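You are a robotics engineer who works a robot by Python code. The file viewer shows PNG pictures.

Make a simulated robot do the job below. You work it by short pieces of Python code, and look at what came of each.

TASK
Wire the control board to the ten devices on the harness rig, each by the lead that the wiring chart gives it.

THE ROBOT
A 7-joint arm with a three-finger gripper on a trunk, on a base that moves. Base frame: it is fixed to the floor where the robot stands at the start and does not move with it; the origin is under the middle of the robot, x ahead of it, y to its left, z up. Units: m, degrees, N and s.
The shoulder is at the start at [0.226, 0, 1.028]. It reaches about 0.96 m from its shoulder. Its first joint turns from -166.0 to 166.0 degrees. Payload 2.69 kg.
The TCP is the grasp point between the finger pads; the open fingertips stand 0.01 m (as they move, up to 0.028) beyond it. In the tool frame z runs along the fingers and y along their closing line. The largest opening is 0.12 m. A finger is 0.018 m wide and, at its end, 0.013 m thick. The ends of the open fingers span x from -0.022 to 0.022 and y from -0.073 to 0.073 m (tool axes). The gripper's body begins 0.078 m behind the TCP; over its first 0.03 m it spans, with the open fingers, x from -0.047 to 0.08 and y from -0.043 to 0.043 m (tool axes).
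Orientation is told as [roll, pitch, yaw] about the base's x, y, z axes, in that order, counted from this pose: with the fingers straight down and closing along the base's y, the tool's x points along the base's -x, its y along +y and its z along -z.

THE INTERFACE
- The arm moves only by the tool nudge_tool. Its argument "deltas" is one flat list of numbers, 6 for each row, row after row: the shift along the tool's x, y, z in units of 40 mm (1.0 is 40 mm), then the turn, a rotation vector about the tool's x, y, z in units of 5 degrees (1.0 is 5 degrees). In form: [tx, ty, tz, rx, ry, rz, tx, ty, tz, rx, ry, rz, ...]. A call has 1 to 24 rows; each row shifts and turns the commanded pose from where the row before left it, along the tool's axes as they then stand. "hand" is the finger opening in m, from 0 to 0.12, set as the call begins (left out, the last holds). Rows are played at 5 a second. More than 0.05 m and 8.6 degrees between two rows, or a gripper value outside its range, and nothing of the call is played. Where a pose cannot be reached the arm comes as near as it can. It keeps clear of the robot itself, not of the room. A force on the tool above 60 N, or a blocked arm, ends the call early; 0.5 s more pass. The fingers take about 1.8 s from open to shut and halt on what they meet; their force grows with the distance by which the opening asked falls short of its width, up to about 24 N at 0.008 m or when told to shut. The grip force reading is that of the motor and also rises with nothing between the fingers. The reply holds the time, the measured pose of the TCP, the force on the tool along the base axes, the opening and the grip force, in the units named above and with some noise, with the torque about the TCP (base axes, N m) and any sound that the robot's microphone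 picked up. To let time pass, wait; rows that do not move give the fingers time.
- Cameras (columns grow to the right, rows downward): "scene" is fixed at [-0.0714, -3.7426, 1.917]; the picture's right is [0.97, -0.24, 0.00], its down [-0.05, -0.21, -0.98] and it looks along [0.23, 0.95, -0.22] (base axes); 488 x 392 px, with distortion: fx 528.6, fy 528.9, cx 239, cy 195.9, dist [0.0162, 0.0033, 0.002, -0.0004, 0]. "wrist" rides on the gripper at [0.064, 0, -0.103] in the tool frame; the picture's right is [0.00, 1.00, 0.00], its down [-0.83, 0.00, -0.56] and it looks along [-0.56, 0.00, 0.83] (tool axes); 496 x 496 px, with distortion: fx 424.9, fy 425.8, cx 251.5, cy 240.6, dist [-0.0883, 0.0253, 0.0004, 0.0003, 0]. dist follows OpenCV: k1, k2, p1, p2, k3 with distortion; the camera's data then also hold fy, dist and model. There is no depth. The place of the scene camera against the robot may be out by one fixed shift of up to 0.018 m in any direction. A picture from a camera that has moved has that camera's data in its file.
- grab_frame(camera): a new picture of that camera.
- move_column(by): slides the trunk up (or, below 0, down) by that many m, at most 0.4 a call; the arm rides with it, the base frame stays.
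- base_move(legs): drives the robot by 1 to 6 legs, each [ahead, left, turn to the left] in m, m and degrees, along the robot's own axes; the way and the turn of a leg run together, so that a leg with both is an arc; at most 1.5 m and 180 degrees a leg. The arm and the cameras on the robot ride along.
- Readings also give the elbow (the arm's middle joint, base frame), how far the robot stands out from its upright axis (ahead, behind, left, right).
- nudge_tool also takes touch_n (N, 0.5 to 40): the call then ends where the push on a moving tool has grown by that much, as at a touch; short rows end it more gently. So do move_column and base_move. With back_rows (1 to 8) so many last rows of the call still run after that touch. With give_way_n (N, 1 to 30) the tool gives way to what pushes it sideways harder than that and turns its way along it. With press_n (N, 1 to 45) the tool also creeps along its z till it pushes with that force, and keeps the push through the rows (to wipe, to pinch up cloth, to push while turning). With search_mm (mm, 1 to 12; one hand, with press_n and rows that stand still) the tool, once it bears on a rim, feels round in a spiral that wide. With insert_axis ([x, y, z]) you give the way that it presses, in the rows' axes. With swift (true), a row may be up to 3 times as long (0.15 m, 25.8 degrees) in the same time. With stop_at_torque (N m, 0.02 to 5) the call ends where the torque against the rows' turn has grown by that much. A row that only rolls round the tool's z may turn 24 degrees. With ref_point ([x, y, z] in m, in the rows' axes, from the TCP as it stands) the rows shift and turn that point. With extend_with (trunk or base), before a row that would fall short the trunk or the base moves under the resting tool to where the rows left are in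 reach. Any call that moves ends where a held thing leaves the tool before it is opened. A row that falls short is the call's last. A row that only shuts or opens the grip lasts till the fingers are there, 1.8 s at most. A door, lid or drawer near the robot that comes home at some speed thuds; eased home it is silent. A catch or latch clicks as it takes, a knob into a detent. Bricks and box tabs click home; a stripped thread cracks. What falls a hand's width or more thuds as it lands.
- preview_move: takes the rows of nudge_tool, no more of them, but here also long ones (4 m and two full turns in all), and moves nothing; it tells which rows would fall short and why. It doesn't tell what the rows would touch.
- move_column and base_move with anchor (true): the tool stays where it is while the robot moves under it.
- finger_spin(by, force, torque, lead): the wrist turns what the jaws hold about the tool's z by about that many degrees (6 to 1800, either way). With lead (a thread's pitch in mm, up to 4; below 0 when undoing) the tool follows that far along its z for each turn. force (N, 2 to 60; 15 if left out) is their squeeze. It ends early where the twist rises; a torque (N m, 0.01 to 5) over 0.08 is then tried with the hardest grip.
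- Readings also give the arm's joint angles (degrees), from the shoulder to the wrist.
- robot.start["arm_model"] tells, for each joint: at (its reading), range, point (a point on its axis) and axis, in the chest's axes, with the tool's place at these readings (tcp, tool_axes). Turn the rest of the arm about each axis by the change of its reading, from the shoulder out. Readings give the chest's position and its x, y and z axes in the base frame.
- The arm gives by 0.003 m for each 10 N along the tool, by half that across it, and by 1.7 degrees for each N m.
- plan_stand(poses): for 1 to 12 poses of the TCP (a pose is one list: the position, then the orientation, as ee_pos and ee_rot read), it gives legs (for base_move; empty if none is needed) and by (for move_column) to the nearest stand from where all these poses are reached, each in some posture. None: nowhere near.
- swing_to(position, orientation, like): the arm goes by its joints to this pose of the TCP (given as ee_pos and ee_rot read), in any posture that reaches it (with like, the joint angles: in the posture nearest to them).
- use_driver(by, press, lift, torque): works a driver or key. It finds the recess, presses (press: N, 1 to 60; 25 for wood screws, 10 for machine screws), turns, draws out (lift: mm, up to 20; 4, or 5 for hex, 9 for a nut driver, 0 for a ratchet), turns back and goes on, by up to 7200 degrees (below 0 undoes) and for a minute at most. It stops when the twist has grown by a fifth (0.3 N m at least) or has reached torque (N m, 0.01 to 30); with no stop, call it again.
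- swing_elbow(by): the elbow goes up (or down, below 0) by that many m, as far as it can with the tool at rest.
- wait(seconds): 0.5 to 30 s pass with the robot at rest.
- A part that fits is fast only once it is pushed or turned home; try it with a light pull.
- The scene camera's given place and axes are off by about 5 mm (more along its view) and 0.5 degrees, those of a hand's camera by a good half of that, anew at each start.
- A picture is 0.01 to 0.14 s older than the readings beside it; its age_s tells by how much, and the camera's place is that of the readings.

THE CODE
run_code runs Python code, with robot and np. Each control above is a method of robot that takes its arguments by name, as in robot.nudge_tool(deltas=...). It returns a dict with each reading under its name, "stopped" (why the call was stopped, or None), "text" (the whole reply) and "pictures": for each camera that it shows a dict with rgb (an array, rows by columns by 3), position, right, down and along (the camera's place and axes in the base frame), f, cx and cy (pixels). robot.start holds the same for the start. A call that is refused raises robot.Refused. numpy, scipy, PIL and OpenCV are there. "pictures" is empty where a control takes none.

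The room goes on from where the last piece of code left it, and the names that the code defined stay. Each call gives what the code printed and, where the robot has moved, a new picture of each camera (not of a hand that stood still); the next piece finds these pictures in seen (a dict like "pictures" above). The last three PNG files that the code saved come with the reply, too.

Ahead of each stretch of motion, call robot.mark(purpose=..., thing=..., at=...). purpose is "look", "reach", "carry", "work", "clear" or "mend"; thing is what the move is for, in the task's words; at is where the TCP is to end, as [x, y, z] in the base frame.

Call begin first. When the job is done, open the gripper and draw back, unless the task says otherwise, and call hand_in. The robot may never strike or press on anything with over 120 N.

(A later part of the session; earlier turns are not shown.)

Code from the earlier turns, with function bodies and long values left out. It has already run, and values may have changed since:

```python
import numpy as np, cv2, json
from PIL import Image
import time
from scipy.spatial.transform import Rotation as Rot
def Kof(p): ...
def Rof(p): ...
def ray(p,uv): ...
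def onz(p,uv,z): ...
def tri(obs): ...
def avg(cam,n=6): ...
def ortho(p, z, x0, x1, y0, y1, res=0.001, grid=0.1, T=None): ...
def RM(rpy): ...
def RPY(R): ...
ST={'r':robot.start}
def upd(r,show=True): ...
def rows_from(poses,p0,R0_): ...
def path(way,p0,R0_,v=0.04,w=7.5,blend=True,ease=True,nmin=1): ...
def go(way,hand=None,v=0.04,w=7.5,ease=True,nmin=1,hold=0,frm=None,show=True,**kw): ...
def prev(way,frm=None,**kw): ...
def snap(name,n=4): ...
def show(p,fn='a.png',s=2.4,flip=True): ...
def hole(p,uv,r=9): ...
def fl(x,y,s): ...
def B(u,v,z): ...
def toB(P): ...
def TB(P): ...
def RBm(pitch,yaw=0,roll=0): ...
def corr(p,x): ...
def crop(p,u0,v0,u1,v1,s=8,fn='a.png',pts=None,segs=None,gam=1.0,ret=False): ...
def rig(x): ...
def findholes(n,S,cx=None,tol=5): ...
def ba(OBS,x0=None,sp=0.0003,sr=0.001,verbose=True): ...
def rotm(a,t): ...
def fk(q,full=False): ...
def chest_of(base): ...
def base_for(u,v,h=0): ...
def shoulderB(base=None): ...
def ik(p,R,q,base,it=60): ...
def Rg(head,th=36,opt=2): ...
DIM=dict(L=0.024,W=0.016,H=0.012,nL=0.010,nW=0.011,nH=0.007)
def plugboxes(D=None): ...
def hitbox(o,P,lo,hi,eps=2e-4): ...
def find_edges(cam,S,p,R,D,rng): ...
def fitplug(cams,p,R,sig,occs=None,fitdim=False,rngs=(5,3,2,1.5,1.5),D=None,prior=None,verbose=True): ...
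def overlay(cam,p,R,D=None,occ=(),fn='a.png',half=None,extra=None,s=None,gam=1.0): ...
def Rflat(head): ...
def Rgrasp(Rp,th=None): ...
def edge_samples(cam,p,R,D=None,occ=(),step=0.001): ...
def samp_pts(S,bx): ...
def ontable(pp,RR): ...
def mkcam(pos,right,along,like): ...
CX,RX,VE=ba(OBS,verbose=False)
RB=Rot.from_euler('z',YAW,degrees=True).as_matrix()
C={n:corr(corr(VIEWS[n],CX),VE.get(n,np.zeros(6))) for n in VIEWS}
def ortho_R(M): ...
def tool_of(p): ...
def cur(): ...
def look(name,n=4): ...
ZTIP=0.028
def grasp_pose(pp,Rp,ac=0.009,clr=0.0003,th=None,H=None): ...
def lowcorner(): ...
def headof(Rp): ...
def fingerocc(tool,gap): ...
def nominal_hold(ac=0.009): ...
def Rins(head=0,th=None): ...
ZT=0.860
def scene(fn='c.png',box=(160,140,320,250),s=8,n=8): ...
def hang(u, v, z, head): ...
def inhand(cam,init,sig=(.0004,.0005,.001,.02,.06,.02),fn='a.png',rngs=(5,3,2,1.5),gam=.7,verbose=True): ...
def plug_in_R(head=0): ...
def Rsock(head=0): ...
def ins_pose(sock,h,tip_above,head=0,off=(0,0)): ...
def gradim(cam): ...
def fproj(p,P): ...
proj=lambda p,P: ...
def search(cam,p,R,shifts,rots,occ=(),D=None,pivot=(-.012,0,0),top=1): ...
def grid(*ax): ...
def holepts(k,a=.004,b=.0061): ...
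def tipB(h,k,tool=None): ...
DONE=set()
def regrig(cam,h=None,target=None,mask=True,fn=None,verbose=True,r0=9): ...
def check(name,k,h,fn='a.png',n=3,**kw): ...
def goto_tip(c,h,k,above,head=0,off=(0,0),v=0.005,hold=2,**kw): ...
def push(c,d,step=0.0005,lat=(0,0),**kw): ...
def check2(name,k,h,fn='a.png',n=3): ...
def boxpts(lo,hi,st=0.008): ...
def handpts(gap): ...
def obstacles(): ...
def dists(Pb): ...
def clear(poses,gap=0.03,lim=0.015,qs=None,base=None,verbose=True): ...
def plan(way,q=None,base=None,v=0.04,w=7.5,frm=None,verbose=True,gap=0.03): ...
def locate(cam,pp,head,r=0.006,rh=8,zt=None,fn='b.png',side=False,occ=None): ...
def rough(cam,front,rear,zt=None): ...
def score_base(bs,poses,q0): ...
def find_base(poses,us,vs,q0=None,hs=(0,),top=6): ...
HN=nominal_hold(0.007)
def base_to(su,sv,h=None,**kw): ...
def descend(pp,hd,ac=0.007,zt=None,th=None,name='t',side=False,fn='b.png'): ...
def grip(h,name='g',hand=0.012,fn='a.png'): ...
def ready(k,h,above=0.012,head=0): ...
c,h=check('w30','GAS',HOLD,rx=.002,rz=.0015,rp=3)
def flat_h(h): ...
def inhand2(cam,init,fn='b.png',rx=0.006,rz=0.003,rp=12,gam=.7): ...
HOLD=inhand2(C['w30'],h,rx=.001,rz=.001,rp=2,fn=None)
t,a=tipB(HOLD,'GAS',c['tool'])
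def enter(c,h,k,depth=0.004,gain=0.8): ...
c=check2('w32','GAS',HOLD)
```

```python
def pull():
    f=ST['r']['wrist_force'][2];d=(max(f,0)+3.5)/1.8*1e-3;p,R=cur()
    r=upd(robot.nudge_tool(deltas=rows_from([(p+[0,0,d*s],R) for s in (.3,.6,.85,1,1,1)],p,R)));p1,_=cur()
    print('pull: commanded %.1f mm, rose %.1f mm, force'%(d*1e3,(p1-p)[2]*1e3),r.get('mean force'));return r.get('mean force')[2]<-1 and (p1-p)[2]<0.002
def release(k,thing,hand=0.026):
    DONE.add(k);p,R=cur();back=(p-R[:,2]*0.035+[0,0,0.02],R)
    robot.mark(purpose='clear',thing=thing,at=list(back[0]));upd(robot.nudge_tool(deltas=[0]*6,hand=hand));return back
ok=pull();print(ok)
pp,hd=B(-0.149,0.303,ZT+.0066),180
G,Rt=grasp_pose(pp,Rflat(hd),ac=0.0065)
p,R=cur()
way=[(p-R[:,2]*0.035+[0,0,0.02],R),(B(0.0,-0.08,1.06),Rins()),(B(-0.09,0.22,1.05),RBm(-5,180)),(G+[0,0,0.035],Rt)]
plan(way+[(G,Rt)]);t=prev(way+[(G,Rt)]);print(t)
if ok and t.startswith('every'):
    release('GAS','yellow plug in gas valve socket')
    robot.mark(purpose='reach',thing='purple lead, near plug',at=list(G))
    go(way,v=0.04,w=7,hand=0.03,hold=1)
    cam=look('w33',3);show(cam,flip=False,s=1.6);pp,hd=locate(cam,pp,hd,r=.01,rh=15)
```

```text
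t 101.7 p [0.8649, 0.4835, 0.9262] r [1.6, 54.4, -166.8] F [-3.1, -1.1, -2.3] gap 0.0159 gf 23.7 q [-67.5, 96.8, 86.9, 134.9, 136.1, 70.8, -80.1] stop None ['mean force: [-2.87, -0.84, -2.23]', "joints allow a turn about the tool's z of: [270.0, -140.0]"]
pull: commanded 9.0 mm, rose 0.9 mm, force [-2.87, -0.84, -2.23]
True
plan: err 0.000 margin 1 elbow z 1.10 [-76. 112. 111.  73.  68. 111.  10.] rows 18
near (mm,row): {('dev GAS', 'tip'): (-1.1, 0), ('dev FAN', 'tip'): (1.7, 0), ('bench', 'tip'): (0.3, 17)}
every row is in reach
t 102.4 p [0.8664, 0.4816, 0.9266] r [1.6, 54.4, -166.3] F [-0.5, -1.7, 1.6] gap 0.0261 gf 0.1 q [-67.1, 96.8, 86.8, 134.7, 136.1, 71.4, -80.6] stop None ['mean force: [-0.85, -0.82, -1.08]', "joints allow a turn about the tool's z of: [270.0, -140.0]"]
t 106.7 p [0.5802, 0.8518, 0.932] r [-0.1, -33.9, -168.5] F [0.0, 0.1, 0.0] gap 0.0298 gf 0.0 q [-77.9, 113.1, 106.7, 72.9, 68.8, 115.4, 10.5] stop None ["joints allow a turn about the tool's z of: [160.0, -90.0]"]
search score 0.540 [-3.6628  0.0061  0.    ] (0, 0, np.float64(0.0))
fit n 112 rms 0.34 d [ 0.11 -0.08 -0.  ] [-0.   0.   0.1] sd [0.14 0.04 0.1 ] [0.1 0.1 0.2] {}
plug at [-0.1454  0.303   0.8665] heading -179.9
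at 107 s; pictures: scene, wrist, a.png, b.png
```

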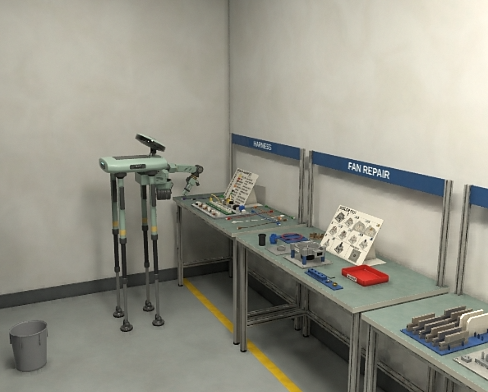

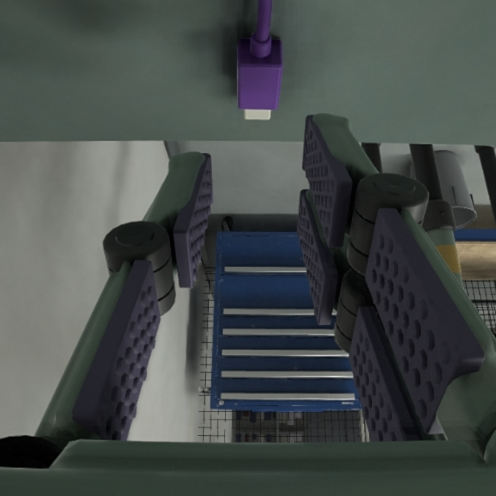

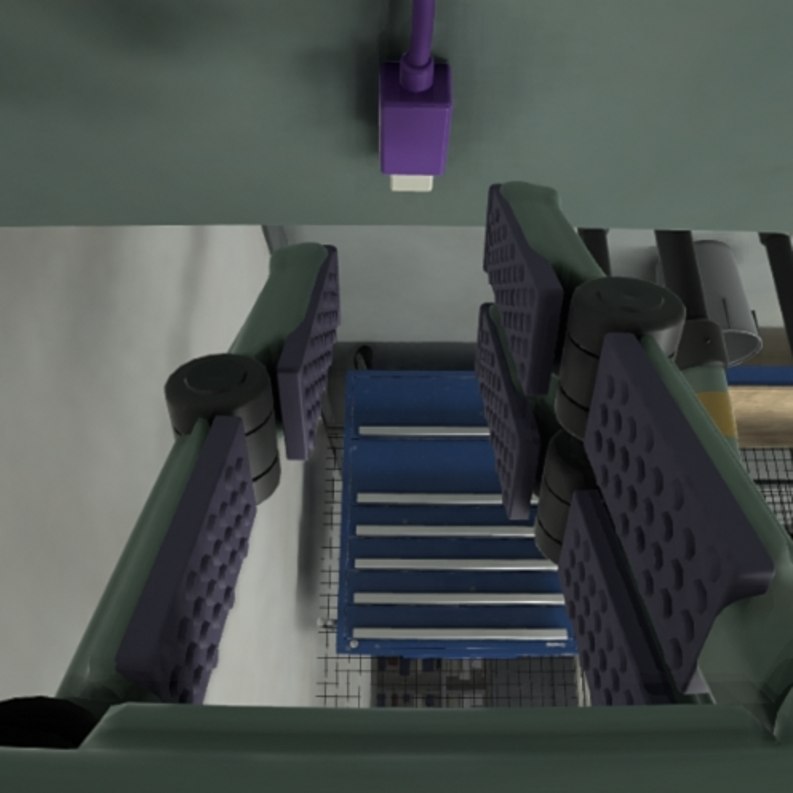

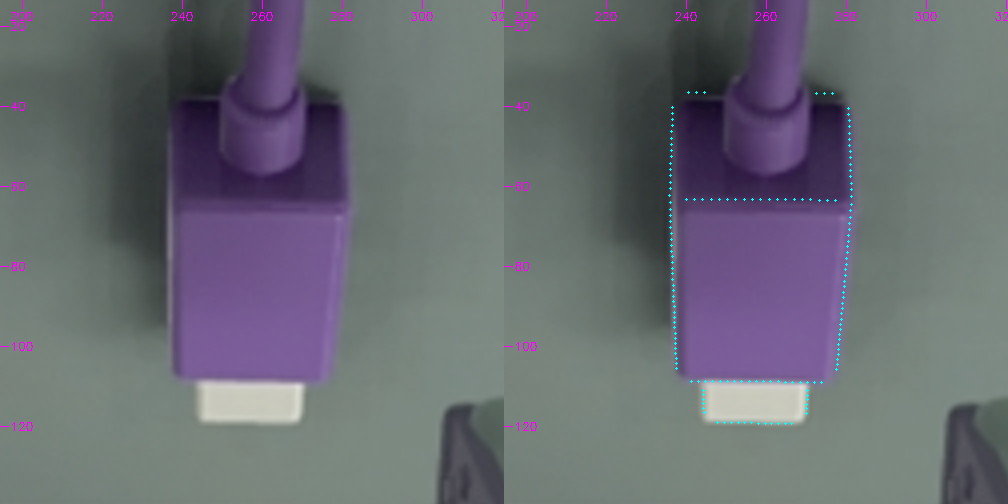

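```python
def inhand3(cam,h0,fn='b.png',slip=False):
    """refit with the depth held at what the bench gave, unless slip"""
    if slip: return inhand2(cam,h0,fn=fn)
    init=flat_h(h0);p,R=cam['tool'];occ=fingerocc(cam['tool'],cam['gap'])
    pp,Rp=search(cam,p+R@init[0],R@init[1],grid([0],[0],np.arange(-.0015,.0016,.00015)),[(0,a,0) for a in np.arange(-4,4.1,.5)],occ)
    pp,Rp,DD=fitplug([cam],pp,Rp,[.0002,.00006,.001,.004,.015,.002],occs=[occ],rngs=(2,1.5,1.2),fitdim=['W'],verbose=False)
    h=(R.T@(pp-p),R.T@Rp)
    if fn: overlay(cam,pp,Rp,DD,occ=occ,fn=fn,gam=.6)
    e=Rot.from_matrix(h[1]@Rgrasp(np.eye(3))).as_rotvec();c=h[1].T@(np.array([.009,0,ZTIP])-h[0])+[.024,0,DIM['H']/2]
    print('in hand',(h[0]*1e3).round(2),'tip',((h[0]+h[1][:,0]*DIM['nL'])*1e3).round(2),'turn',np.degrees(e).round(1),'finger corner a,h',(c[[0,2]]*1e3).round(1),'W %.2f'%(DD['W']*1e3))
    return h
def grip(h,name='g',hand=0.012,fn='a.png'):
    upd(robot.nudge_tool(deltas=[0]*6,hand=hand));cam=look(name,3);ST['grip']=cam
    return inhand3(cam,h,fn=fn)
def check(name,k,h,fn='a.png',n=3,slip=False,fit=True):
    cam=look(name,n)
    if fit: h=inhand3(cam,h,fn=None,slip=slip)
    c=regrig(cam,h,k);t,a=tipB(h,k,c['tool']);print('tip rel socket mm',t.round(2),'tilt',a.round(1))
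    p,R=c['tool'];pp=p+R@h[0];Rp=R@h[1];S=edge_samples(c,pp,Rp,None,fingerocc(c['tool'],c['gap']),.0012)
    g=crop(ST['grip'],222,110,292,230,5,None,ret=True,gam=.6)
    a=crop(c,222,110,292,230,5,None,ret=True,gam=.6);b=crop(c,222,110,292,230,5,None,ret=True,gam=.6,pts=np.r_[proj(c,pp+samp_pts(S,plugboxes())@Rp.T),proj(c,holepts(k))])
    Image.fromarray(np.hstack([g,a,b])).save(fn)
    return c,h
h,cc=descend(pp,hd,ac=0.0065,name='w34',fn=None)
if 0.004<cc[0]<0.0088 and abs(cc[1])<0.004: HOLD=grip(h,'w35')
def lay_poses(u,v,head,sock,h):
    """lay the hanging free plug with its nose at u,v, the hand heading 'head' (from the socket outward)"""
    d=np.array([np.cos(np.radians(head)),np.sin(np.radians(head))]);t=np.array([u,v])-0.086*d
    return [(B(*t,1.235),Rins(head)),(B(*(t-.015*d),1.20),Rins(head)),(B(*(t-.09*d),1.16),Rins(head))]
poses=lay_poses(-0.02,-0.60,-90,'DIV',HN)+[ins_pose('DIV',HN,0.1),ins_pose('DIV',HN,-0.01),grasp_pose(B(0.05,-0.58,ZT+.0066),Rflat(-100)),ins_pose('X10',HN,-0.01)]
res=find_base(poses,[-0.55,-0.48,-0.4],[-0.8,-0.7,-0.6,-0.5],q0=[-60,110,50,90,110,90,-50])
```

```text
t 109.7 p [0.5861, 0.8537, 0.8961] r [-0.1, -33.9, -168.5] F [0.9, -0.8, 1.1] gap 0.0298 gf 0.2 q [-77.1, 110.1, 108.4, 72.9, 70.5, 112.8, 9.5] stop stopped in row 13: the force on the tool changed by as much as was asked; the commanded pose now lies on the row's line, as far along as the tool got ["joints allow a turn about the tool's z of: [160.0, -190.0]", "stopped in row 13: the force on the tool changed by as much as was asked; the commanded pose now lies on the row's line, as far along as the tool got"]
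corner [-0.1156  0.2905  0.8591]
search score 0.536 [ 1.7 -0.7  0. ] (0, 0, np.float64(0.5))
fit n 108 rms 0.27 d [0.02 0.05 0.03] [-0.   0.  -0.8] sd [0.21 0.04 0.1 ] [0.1 0.1 0.3] {}
plug at [-0.1472  0.3038  0.8653] heading 179.9
finger corner a,lat,h [ 3.2 -1.8  7.5]
(np.float64(12.2), -0.55, -0.5, 0) [[-44, 101, 45, 62, 49, 103, 44], [-50, 101, 54, 66, 41, 98, 50], [-58, 102, 63, 63, 35, 100, 61], [-71, 108, 81, 111, 114, 53, -58], [-70, 102, 93, 116, 132, 49, -69], [-41, 97, 90, 69, 51, 82, -106], [-88, 103, 91, 134, 133, 48, -70]]
(np.float64(6.7), -0.48, -0.6, 0) [[-59, 99, 44, 68, 40, 108, 46], [-66, 101, 56, 71, 32, 103, 55], [-71, 104, 66, 64, 27, 107, 69], [-90, 108, 79, 118, 104, 44, -45], [-89, 102, 92, 122, 125, 39, -56], [-59, 101, 93, 83, 45, 81, -100], [-109, 102, 90, 135, 120, 34, -49]]
(np.float64(2.1), -0.48, -0.5, 0) [[-53, 97, 42, 79, 44, 99, 36], [-60, 98, 51, 83, 38, 93, 43], [-69, 99, 60, 80, 31, 96, 56], [-80, 108, 76, 124, 114, 56, -61], [-79, 102, 91, 129, 134, 52, -72], [-52, 98, 89, 88, 51, 76, -113], [-99, 103, 88, 145, 134, 48, -71]]
(np.float64(2.1), -0.4, -0.6, 0) [[-68, 95, 39, 84, 35, 105, 38], [-78, 98, 51, 87, 27, 100, 50], [-85, 102, 63, 81, 22, 104, 66], [-104, 108, 74, 130, 101, 44, -45], [-102, 102, 90, 135, 126, 39, -57], [-71, 102, 91, 101, 45, 76, -105], [-125, 101, 88, 145, 114, 32, -39]]
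(np.float64(1.1), -0.55, -0.6, 0) [[-48, 105, 49, 47, 45, 113, 56], [-54, 104, 58, 52, 37, 108, 61], [-56, 106, 70, 41, 32, 114, 74], [-79, 109, 84, 105, 104, 43, -42], [-78, 102, 95, 109, 122, 38, -54], [-46, 100, 96, 62, 45, 87, -94], [-97, 103, 93, 125, 122, 35, -52]]
(np.float64(0.0), -0.4, -0.7, 0) [[-77, 105, 54, 68, 24, 113, 58], [-82, 105, 61, 71, 21, 111, 65], [-84, 119, 93, 59, 5, 115, 92], [-109, 110, 80, 119, 84, 35, -20], [-107, 103, 93, 123, 106, 28, -31], [-76, 104, 94, 92, 42, 84, -91], [-127, 99, 90, 130, 88, 28, -6]]
at 110 s; pictures: scene, wrist
```

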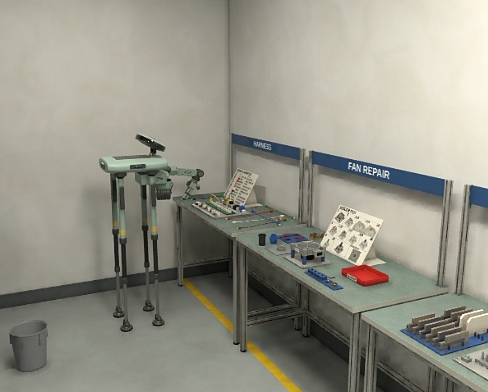

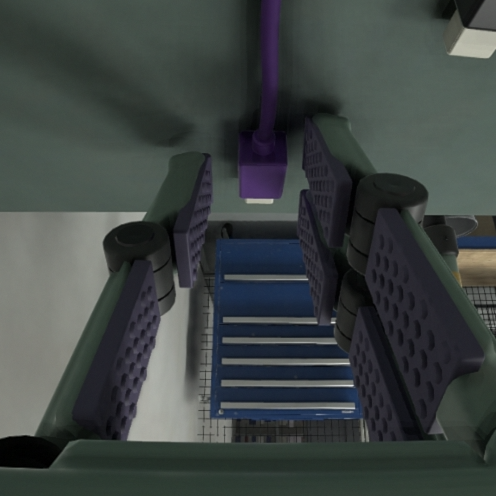

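```python
def adjust(cc,ac=0.0065,name='adj',side=False):
    p,R=cur();f=R[:,2].copy();f[2]=0;f/=np.linalg.norm(f);l=np.cross([0,0,1],f);d=f*(ac-cc[0])-l*cc[1]*.7
    z0=lowcorner()[2]-0.0003
    upd(robot.nudge_tool(deltas=rows_from([(p+d*.5,R),(p+d,R),(p+d,R)],p,R)))
    return z0
def measure(pp,hd,z0,name,side=False,fn=None):
    H=DIM['W'] if side else DIM['H'];cam=look(name,2)
    pp,hd=locate(cam,pp,hd,r=.004,rh=4,zt=z0,side=side,fn=fn);p,R=cam['tool'];Rp=Rflat(hd)
    cc=Rp.T@(p+R@[.009,0,ZTIP]-pp)+[.024,0,H/2];print('finger corner a,lat,h',(cc*1e3).round(1))
    h=(R.T@(pp-p),R.T@Rp);return flat_h(h),cc
z0=adjust(cc);h,cc=measure(pp,hd,z0,'w34b',fn='b.png')
if 0.004<cc[0]<0.0088 and abs(cc[1])<0.004 and cc[2]<0.0085: HOLD=grip(h,'w35')
```

```text
t 110.4 p [0.5812, 0.8511, 0.8955] r [-0.1, -33.9, -168.5] F [1.1, -0.1, 0.4] gap 0.0298 gf 0.0 q [-77.8, 110.3, 108.2, 74.2, 70.3, 112.6, 8.9] stop None ["joints allow a turn about the tool's z of: [160.0, -190.0]"]
search score 0.493 [3.5 0.5 0. ] (0, 0, np.float64(-1.0))
fit n 108 rms 0.28 d [-0.04  0.17  0.04] [ 0. -0.  0.] sd [0.2  0.05 0.1 ] [0.1 0.1 0.3] {}
plug at [-0.1489  0.3026  0.8654] heading 179.2
finger corner a,lat,h [ 4.1 -0.5  9.2]
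at 110 s; pictures: scene, wrist, b.png
```

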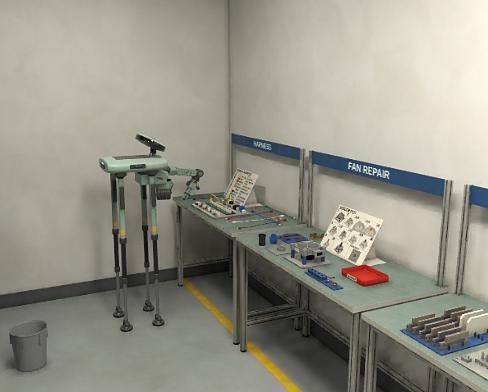

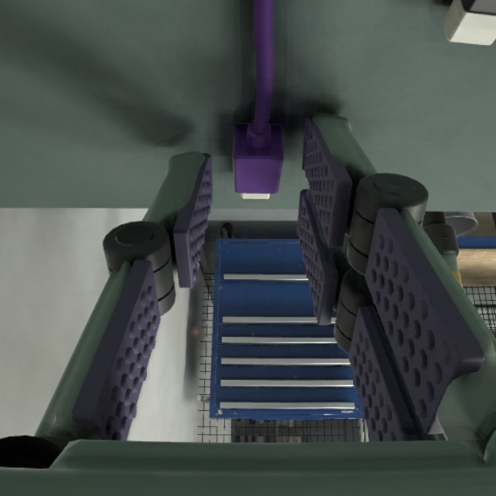

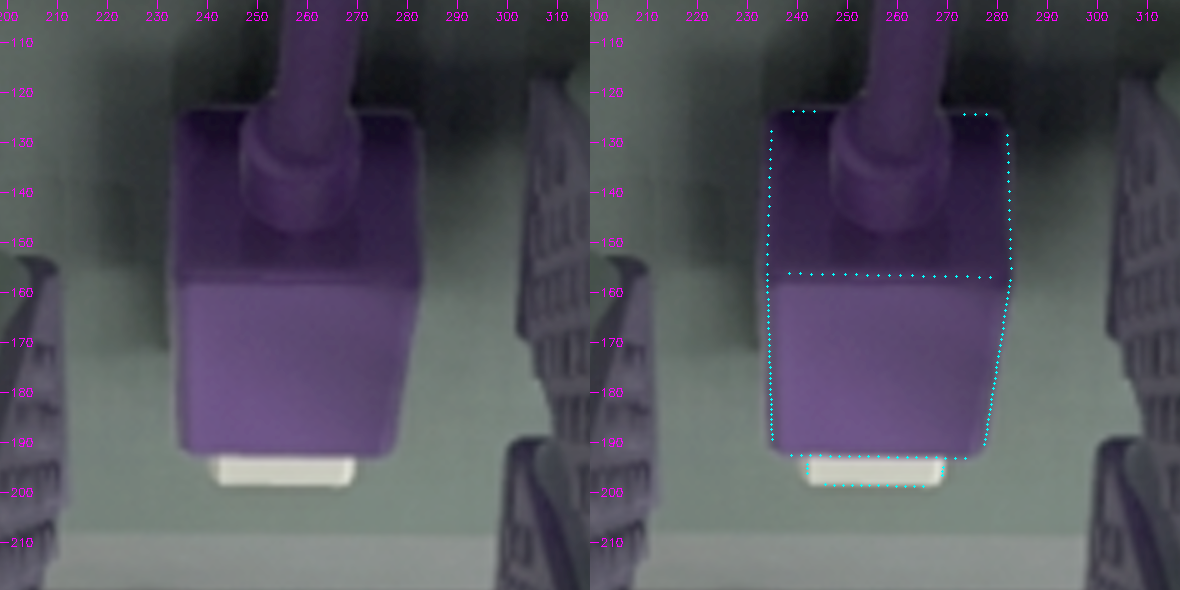

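```python
h,cc=measure(pp,hd,lowcorner()[2]-0.0004,'w34c')
HOLD=grip(h,'w35')
p,R=cur()
way=[(p+[0,0,0.04],R),(B(-0.05,0.30,1.03),RBm(-5,180)),(B(0.09,0.295,1.10),Rins()),(B(0.08,0.29,1.25),Rins()),(B(0.0,0.22,1.31),Rins())]
plan(way,gap=.016);t=prev(way);print(t)
if t.startswith('every'):
    robot.mark(purpose='carry',thing='purple lead',at=list(way[-1][0]))
    go(way,v=0.027,w=5)
    cam=look('w36',1);h=inhand3(cam,HOLD,fn='b.png');scene(box=(150,130,310,240))
```

```text
search score 0.507 [0.8 0.5 0. ] (0, 0, np.float64(0.5))
fit n 108 rms 0.31 d [-0.17 -0.09  0.04] [ 0.   0.  -0.6] sd [0.2  0.04 0.1 ] [0.1 0.1 0.3] {}
plug at [-0.1461  0.3026  0.8669] heading -179.9
finger corner a,lat,h [ 6.9 -0.1  7.6]
t 111.5 p [0.5813, 0.8511, 0.8955] r [0.3, -34.1, -168.8] F [0.2, -0.3, -0.1] gap 0.0161 gf 9.3 q [-77.6, 110.2, 108.2, 73.7, 70.2, 113.0, 9.4] stop None ['mean force: [0.14, 0.02, 0.17]', "joints allow a turn about the tool's z of: [160.0, -190.0]"]
search score 0.463 [0.  0.  0.6] (0, np.float64(2.5), 0)
in hand [-4.63 -0.13 38.39] tip [-12.61  -0.12  44.08] turn [-0.1  1.5  0. ] finger corner a,h [6.9 7.1] W 15.43
plan: err 0.000 margin 2 elbow z 1.09 [-90. 108.  41.  83.  79.  83.  -7.] rows 21
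near (mm,row): {}
every row is in reach
t 115.2 p [0.7431, 0.8759, 1.0756] r [-0.3, 34.8, -168.5] F [-0.1, -0.2, -0.4] gap 0.0161 gf 9.7 q [-92.5, 105.5, 71.0, 82.7, 74.2, 75.5, 3.5] stop None ["joints allow a turn about the tool's z of: [170.0, -110.0]"]
t 118.8 p [0.7166, 0.7917, 1.3088] r [-0.3, 55.7, -168.6] F [0.4, -0.1, 0.5] gap 0.0161 gf 9.5 q [-97.3, 112.9, 47.3, 84.7, 70.5, 75.8, -5.6] stop None ["joints allow a turn about the tool's z of: [180.0, 0.0]"]
search score 0.453 [ 0.  0. -0.] (0, np.float64(0.5), 0)
in hand [-4.62 -0.01 38.41] tip [-12.61  -0.01  44.08] turn [ 0.   1.4 -0. ] finger corner a,h [6.9 7.2] W 15.00
at 123 s; pictures: scene, wrist, a.png, b.png, c.png
```

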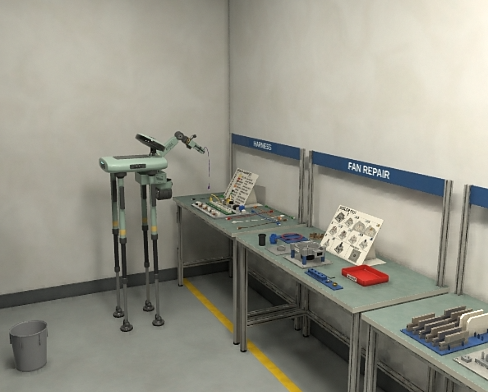

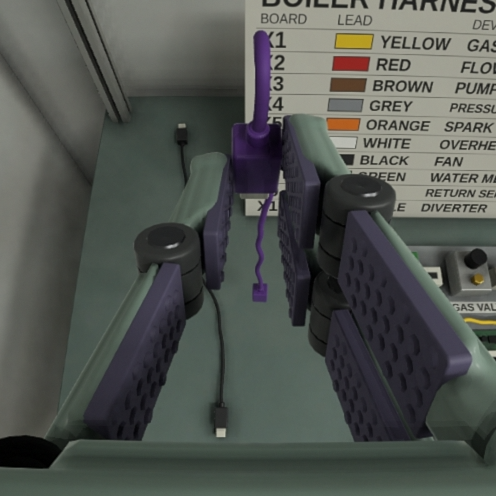

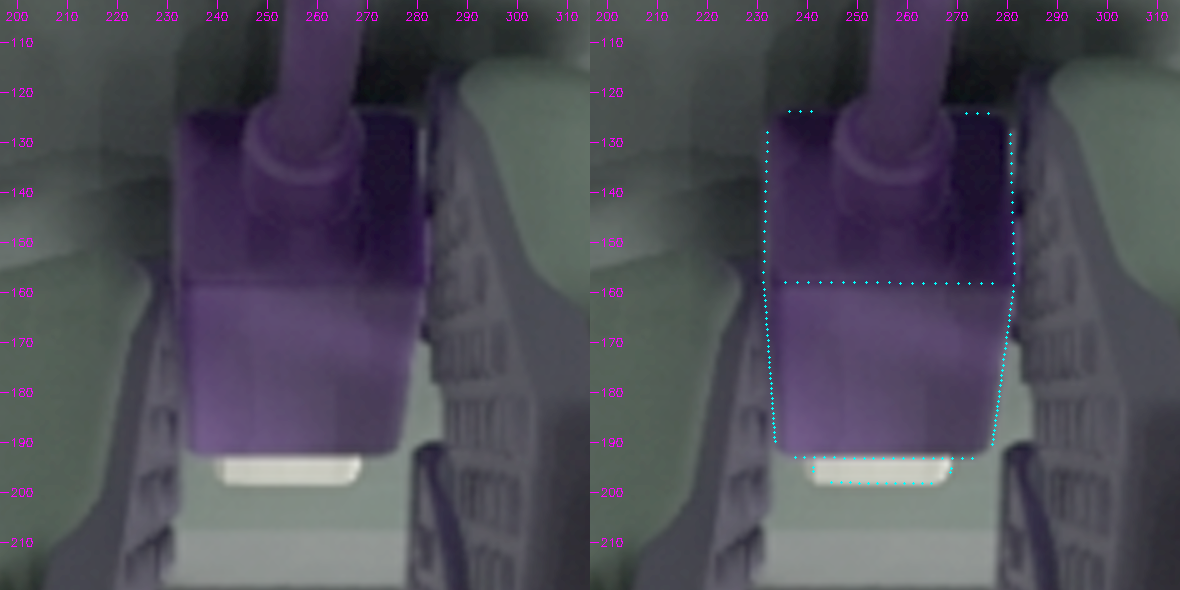

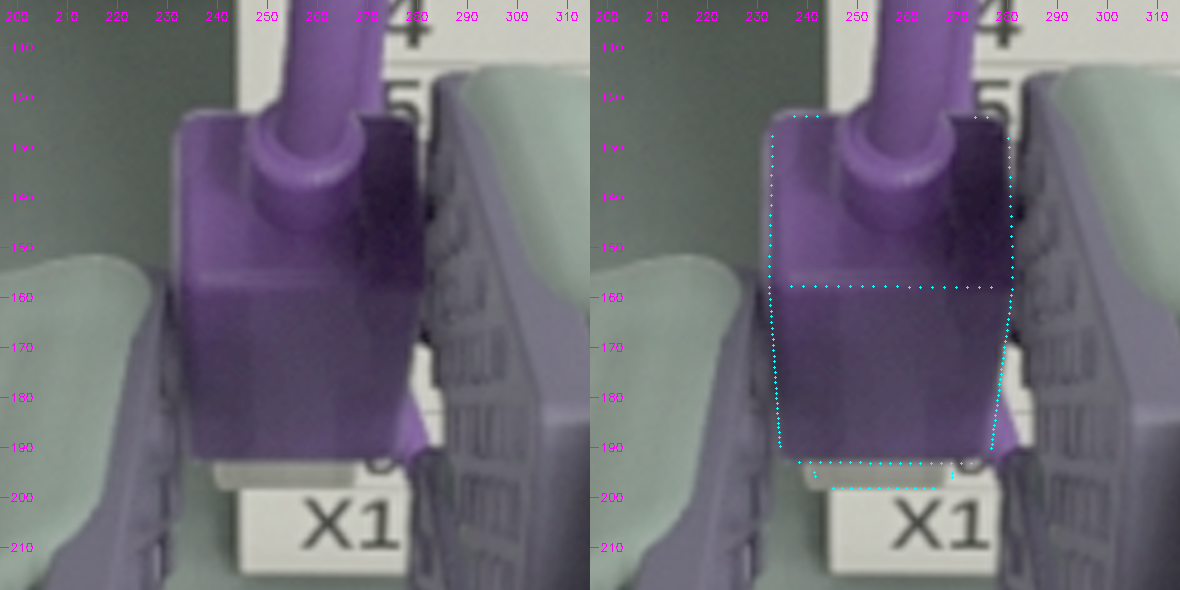

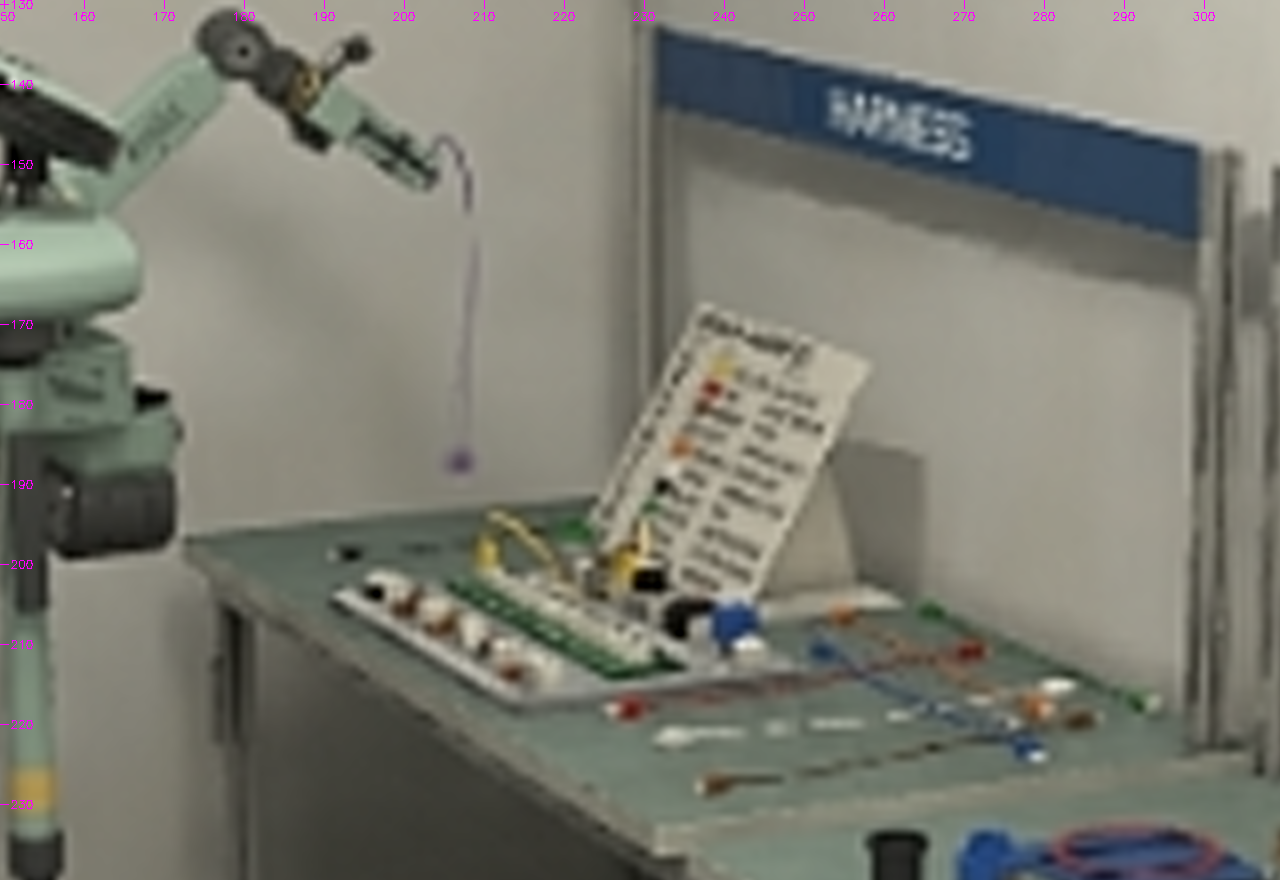

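```python
def lay_poses(u,v,head,toward):
    d=np.array([np.cos(np.radians(head)),np.sin(np.radians(head))]);t=np.array([u,v])-0.083*d
    e=np.array(toward)-[u,v];e/=np.linalg.norm(e)
    return [(B(*t,1.235),Rins(head)),(B(*(t+.015*e),1.20),Rins(head)),(B(*(t+.09*e),1.16),Rins(head))]
L=lay_poses(0.075,-0.685,-75,(0.09,-0.41))
poses=L+[ins_pose('DIV',HN,0.1),ins_pose('DIV',HN,-0.01),grasp_pose(B(0.085,-0.675,ZT+.0066),Rflat(-115)),ins_pose('X10',HN,-0.01)]
res=find_base(poses,[-0.52,-0.48,-0.44],[-0.65,-0.58,-0.52,-0.45],q0=[-60,110,50,90,110,90,-50],top=5)
```

```text
(np.float64(17.8), -0.48, -0.65, 0) [[-53, 99, 43, 69, 54, 97, 36], [-59, 98, 50, 72, 48, 92, 41], [-64, 99, 59, 66, 42, 95, 54], [-93, 106, 79, 113, 99, 43, -34], [-92, 102, 93, 117, 118, 34, -46], [-43, 101, 98, 65, 42, 90, -86], [-112, 103, 91, 129, 110, 29, -35]]
(np.float64(15.7), -0.52, -0.65, 0) [[-47, 101, 44, 57, 57, 99, 42], [-52, 100, 51, 62, 51, 95, 46], [-57, 101, 59, 54, 45, 97, 58], [-86, 105, 81, 106, 99, 43, -33], [-86, 102, 94, 110, 116, 34, -45], [-34, 101, 101, 50, 41, 95, -80], [-105, 104, 93, 124, 112, 29, -39]]
(np.float64(15.3), -0.52, -0.58, 0) [[-43, 99, 43, 65, 60, 94, 34], [-48, 98, 49, 70, 56, 90, 37], [-55, 97, 55, 66, 50, 91, 48], [-81, 104, 78, 112, 109, 50, -45], [-81, 101, 93, 116, 126, 41, -58], [-31, 99, 96, 53, 45, 92, -88], [-101, 104, 91, 132, 125, 36, -56]]
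(np.float64(13.3), -0.44, -0.65, 0) [[-58, 97, 41, 78, 52, 96, 32], [-64, 96, 49, 81, 46, 91, 38], [-71, 98, 57, 76, 40, 93, 51], [-99, 105, 77, 119, 98, 43, -34], [-98, 102, 92, 123, 118, 34, -46], [-50, 102, 96, 78, 43, 87, -90], [-119, 102, 90, 134, 106, 29, -30]]
(np.float64(9.9), -0.52, -0.52, 0) [[-39, 99, 43, 70, 64, 90, 29], [-44, 97, 48, 74, 60, 86, 31], [-52, 95, 53, 73, 54, 87, 41], [-76, 103, 77, 116, 115, 57, -54], [-76, 101, 92, 120, 132, 48, -67], [-26, 97, 92, 54, 49, 90, -94], [-95, 104, 90, 137, 132, 45, -68]]
at 123 s; pictures: none, as the robot has not moved
```

```python
way=[(B(0.0,0.15,1.345),Rins(-5)),(B(0.04,-0.05,1.345),Rins(-30))]
plan(way,gap=.016);t=prev(way);print(t)
if t.startswith('every'):
    robot.mark(purpose='carry',thing='purple lead',at=list(L[0][0]))
    go(way,v=0.035,w=5)
    base_to(-0.49,-0.62)
    way=[(L[0][0]+[0,0,0.04],L[0][1]),L[0]]
    plan(way,gap=.016);t=prev(way);print(t)
    if t.startswith('every'):
        go(way,v=0.025,w=5)
    cam=look('w37',1);h=inhand3(cam,HOLD,fn=None);show(cam,flip=False,s=2)
```

```text
plan: err 0.000 margin 12 elbow z 1.17 [-60. 108.  31.  86.  80.  92. -12.] rows 9
near (mm,row): {}
every row is in reach
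t 125.6 p [0.8131, 0.5387, 1.3442] r [-0.6, 56.3, 160.9] F [0.9, 0.4, 0.1] gap 0.0161 gf 9.1 q [-71.3, 114.4, 39.8, 86.9, 67.7, 80.7, -8.2] stop None ["joints allow a turn about the tool's z of: [180.0, -40.0]"]
t 130.4 p [0.8755, 0.0401, 1.3436] r [-0.7, 56.3, 160.6] F [0.0, 0.2, -0.9] gap 0.0161 gf 9.6 q [-71.4, 114.4, 39.8, 86.9, 67.7, 80.7, -8.2] stop None []
shoulder [-0.4916 -0.6002  1.028 ]
plan: err 0.000 margin 12 elbow z 1.11 [-50.  99.  44.  71.  56.  93.  33.] rows 9
near (mm,row): {}
every row is in reach
t 134.9 p [0.9348, -0.0012, 1.2328] r [-0.2, 56.5, 116.5] F [-0.2, -0.1, -0.8] gap 0.0161 gf 9.3 q [-51.1, 98.2, 43.5, 72.1, 56.0, 93.0, 33.0] stop None ["joints allow a turn about the tool's z of: [140.0, -230.0]"]
search score 0.481 [ 0.  0. -0.] (0, np.float64(0.5), 0)
in hand [-4.64 -0.1  38.37] tip [-12.63  -0.1   44.04] turn [-0.   1.3  0. ] finger corner a,h [6.9 7.1] W 15.22
at 135 s; pictures: scene, wrist, a.png
```

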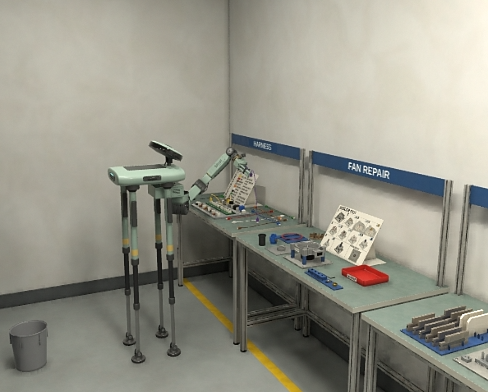

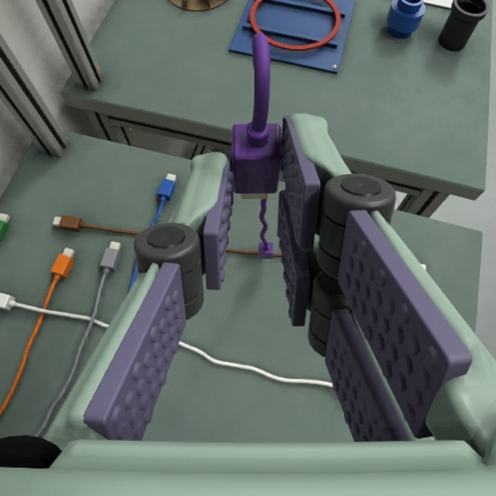

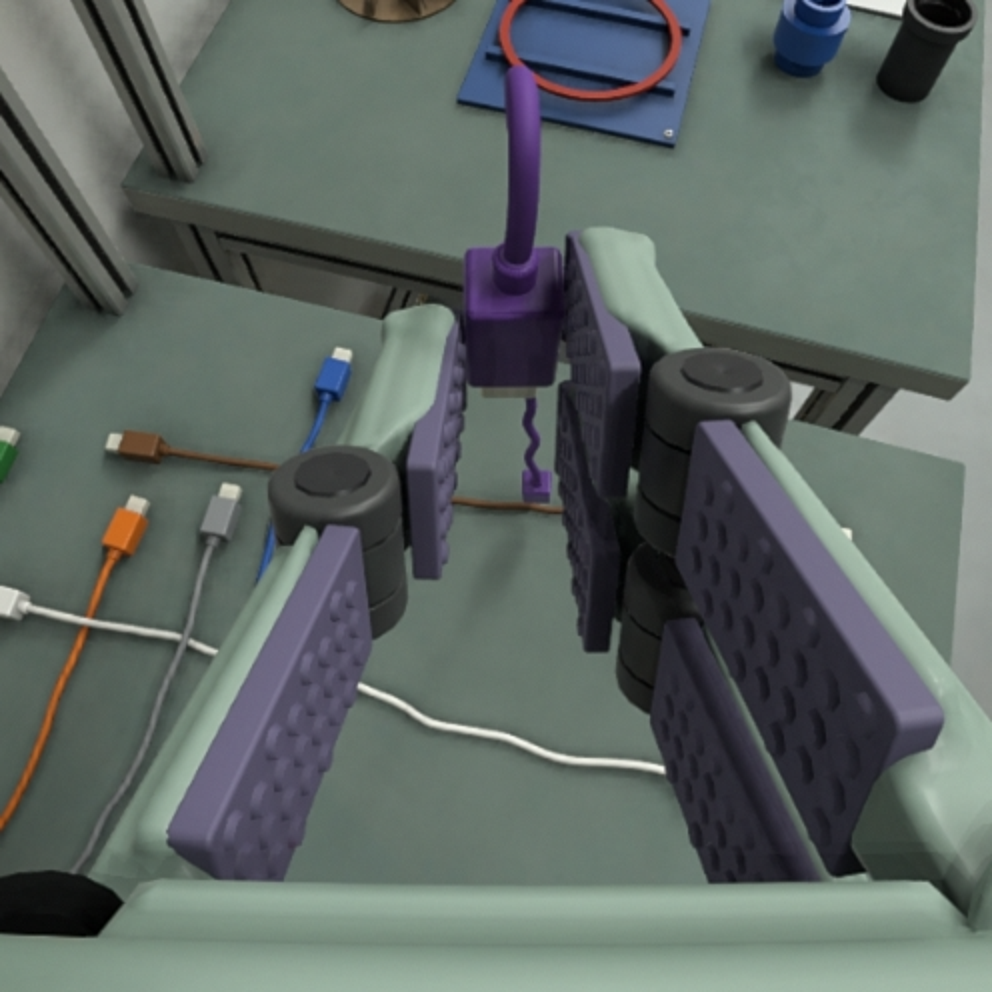

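```python
def blob(cam,rgbtest,box):
    u0,v0,u1,v1=box;im=cam['rgb'][v0:v1,u0:u1].astype(int);m=rgbtest(im);ys,xs=np.nonzero(m)
    if len(ys)==0:return None
    k=ys>ys.max()-12;return np.array([xs[k].mean()+u0,ys[k].mean()+v0])
pur=lambda im:(im[...,2]>im[...,1]+35)&(im[...,0]>im[...,1]+15)
for i in range(4):
    g=corr(robot.grab_frame(camera='wrist')['pictures']['wrist'],CX);b=blob(g,pur,(232,205,282,330));print(b,toB(onz(g,b,0.915)))
    time.sleep(0.25)
```

```text
[256.5276 279.2835] [[ 0.0703 -0.6853  0.915 ]]
[256.0203 279.6486] [[ 0.0707 -0.6847  0.915 ]]
[256.     279.5733] [[ 0.0707 -0.6848  0.915 ]]
[256.0138 280.0966] [[ 0.0706 -0.6843  0.915 ]]
at 139 s; pictures: none, as the robot has not moved
```

```python
way=L[1:]+[(B(0.075,-0.43,1.05),Rins(-35))]+ready('DIV',HOLD)
plan(way,gap=.016);t=prev(way);print(t)
if t.startswith('every'):
    robot.mark(purpose='carry',thing='purple lead to diverter',at=list(way[-1][0]))
    go(way,v=0.025,w=5,hold=2)
    c,h=check('w38','DIV',HOLD);scene(box=(200,170,300,240),s=12)
```

```text
plan: err 0.000 margin 15 elbow z 1.07 [-88. 103.  89. 119. 118.  42. -51.] rows 15
near (mm,row): {('dev DIV', 'tip'): (6.1, 14)}
every row is in reach
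t 142.2 p [0.9241, 0.1636, 1.0634] r [-0.1, 55.8, 152.4] F [-0.4, 0.4, 0.0] gap 0.0161 gf 9.0 q [-75.1, 78.9, 53.0, 96.9, 79.2, 74.9, 18.8] stop None ["joints allow a turn about the tool's z of: [150.0, -210.0]"]
t 144.7 p [0.9229, 0.1963, 0.9457] r [-0.5, 54.2, -168.7] F [0.4, -0.4, -0.4] gap 0.0161 gf 9.1 q [-83.1, 72.4, 70.0, 118.4, 124.6, 68.2, -30.5] stop None ['mean force: [0.04, -0.33, 0.07]', "joints allow a turn about the tool's z of: [170.0, -190.0]"]
search score 0.526 [0.   0.   0.15] (0, np.float64(0.5), 0)
in hand [-4.7  -0.07 38.28] tip [-12.7   -0.07  43.95] turn [-0.1  1.3  0.1] finger corner a,h [6.9 7. ] W 15.43
reg {'DIV': 24, 'SPARK': 40} rms 0.16 shift [-0.9   0.33 -1.15] [-0.09 -0.01 -0.01]
tip rel socket mm [-0.56  1.14 10.61] tilt [ 0.3  0.4 -0. ]
at 145 s; pictures: scene, wrist, a.png, c.png
```

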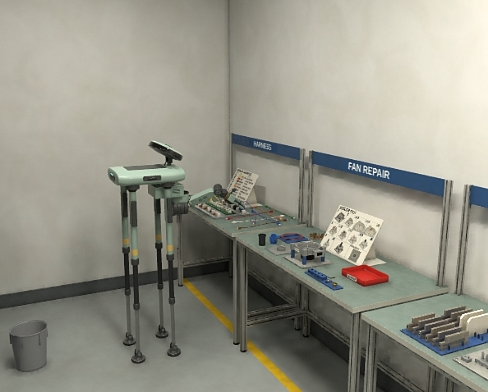

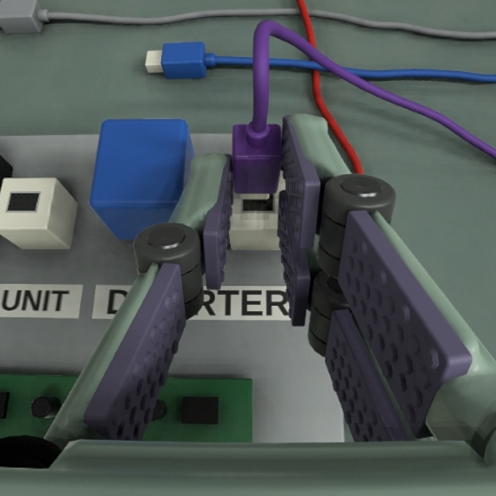

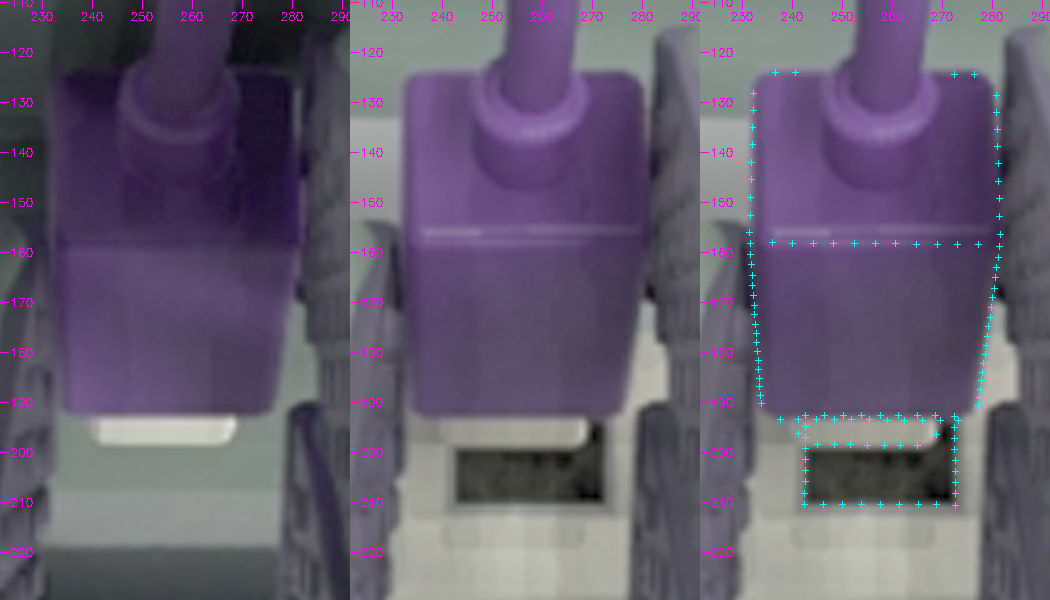

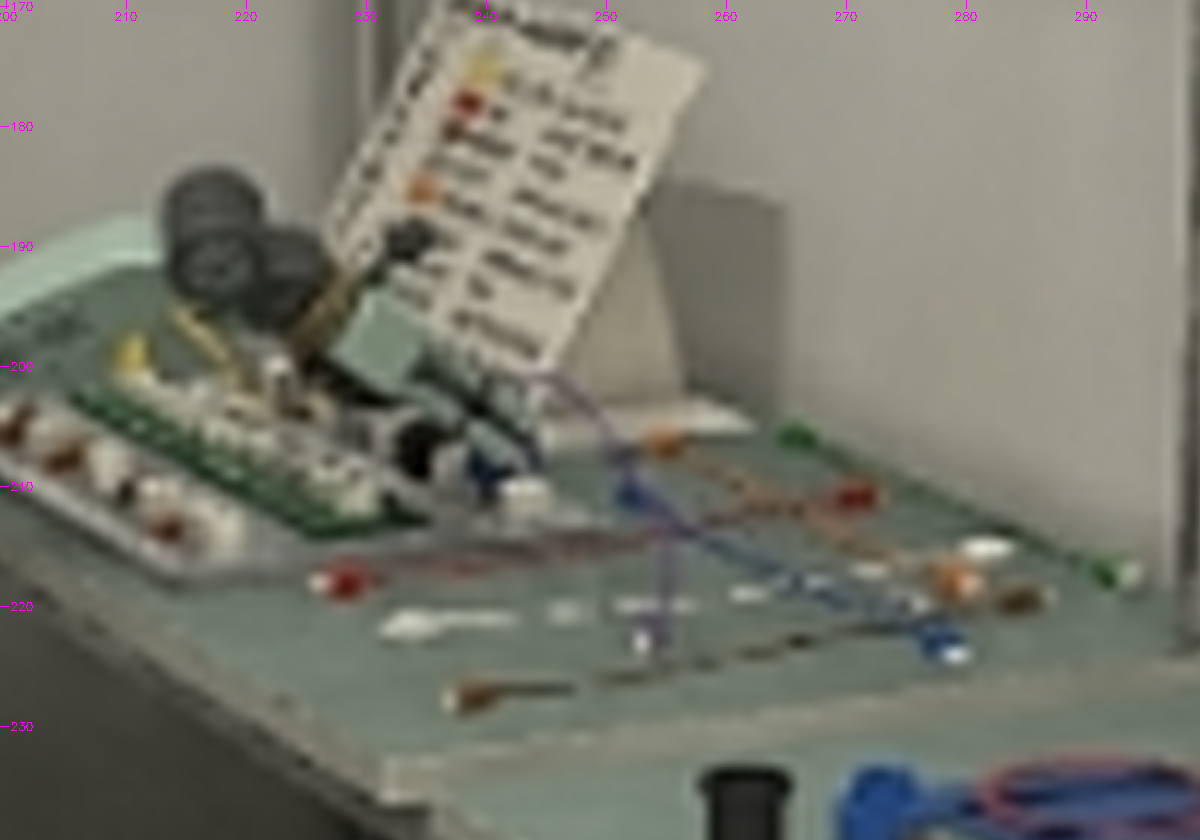

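```python
def approach(c,h,k,name,thing,tol=1.3):
    for i in range(3):
        goto_tip(c,h,k,0.003);c,h=check(name+'_%d'%i,k,h,fn='b.png')
        t,a=tipB(h,k,c['tool'])
        if np.abs(t[:2]).max()<tol+0.7 and np.abs(a).max()<2.5: break
    robot.mark(purpose='work',thing=thing,at=list(ins_pose(k,h,-DIM['nL'])[0]))
    enter(c,h,k);c,_=check(name+'_in',k,h,fit=False)
    return c,h
c,HOLD=approach(c,h,'DIV','w39','purple plug into diverter socket')
```

```text
t 145.8 p [0.9248, 0.195, 0.9392] r [-0.1, 54.6, -168.6] F [1.1, -0.2, 0.0] gap 0.0161 gf 9.7 q [-83.3, 71.4, 70.7, 118.7, 125.7, 67.6, -30.6] stop None ['mean force: [0.56, 0.14, -0.13]', "joints allow a turn about the tool's z of: [160.0, -190.0]"]
search score 0.517 [ 0.  0. -0.] (0, np.float64(0.5), 0)
in hand [-4.69 -0.1  38.3 ] tip [-12.68  -0.11  43.98] turn [-0.   1.4  0.1] finger corner a,h [6.9 7. ] W 15.47
reg {'DIV': 19, 'SPARK': 27} rms 0.21 shift [-2.56  0.33 -0.72] [-0.11 -0.04 -0.11]
tip rel socket mm [ 0.19 -0.37  4.36] tilt [ 0.1 -0.1  0.1]
t 148.2 p [0.9232, 0.1929, 0.9343] r [-0.2, 54.7, -168.6] F [0.8, 0.1, 0.5] gap 0.0161 gf 9.3 q [-83.5, 70.9, 71.2, 118.9, 126.4, 67.3, -30.6] stop stopped in row 10: the force on the tool changed by as much as was asked; the commanded pose now lies on the row's line, as far along as the tool got ["joints allow a turn about the tool's z of: [160.0, -190.0]", "stopped in row 10: the force on the tool changed by as much as was asked; the commanded pose now lies on the row's line, as far along as the tool got"]
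reg {'DIV': 3, 'SPARK': 21} rms 0.19 shift [-2.1  -0.48 -0.56] [-0.1   0.   -0.03]
tip rel socket mm [ 0.2  -0.6  -0.06] tilt [ 0.1 -0.1 -0. ]
at 148 s; pictures: scene, wrist, b.png, a.png
```

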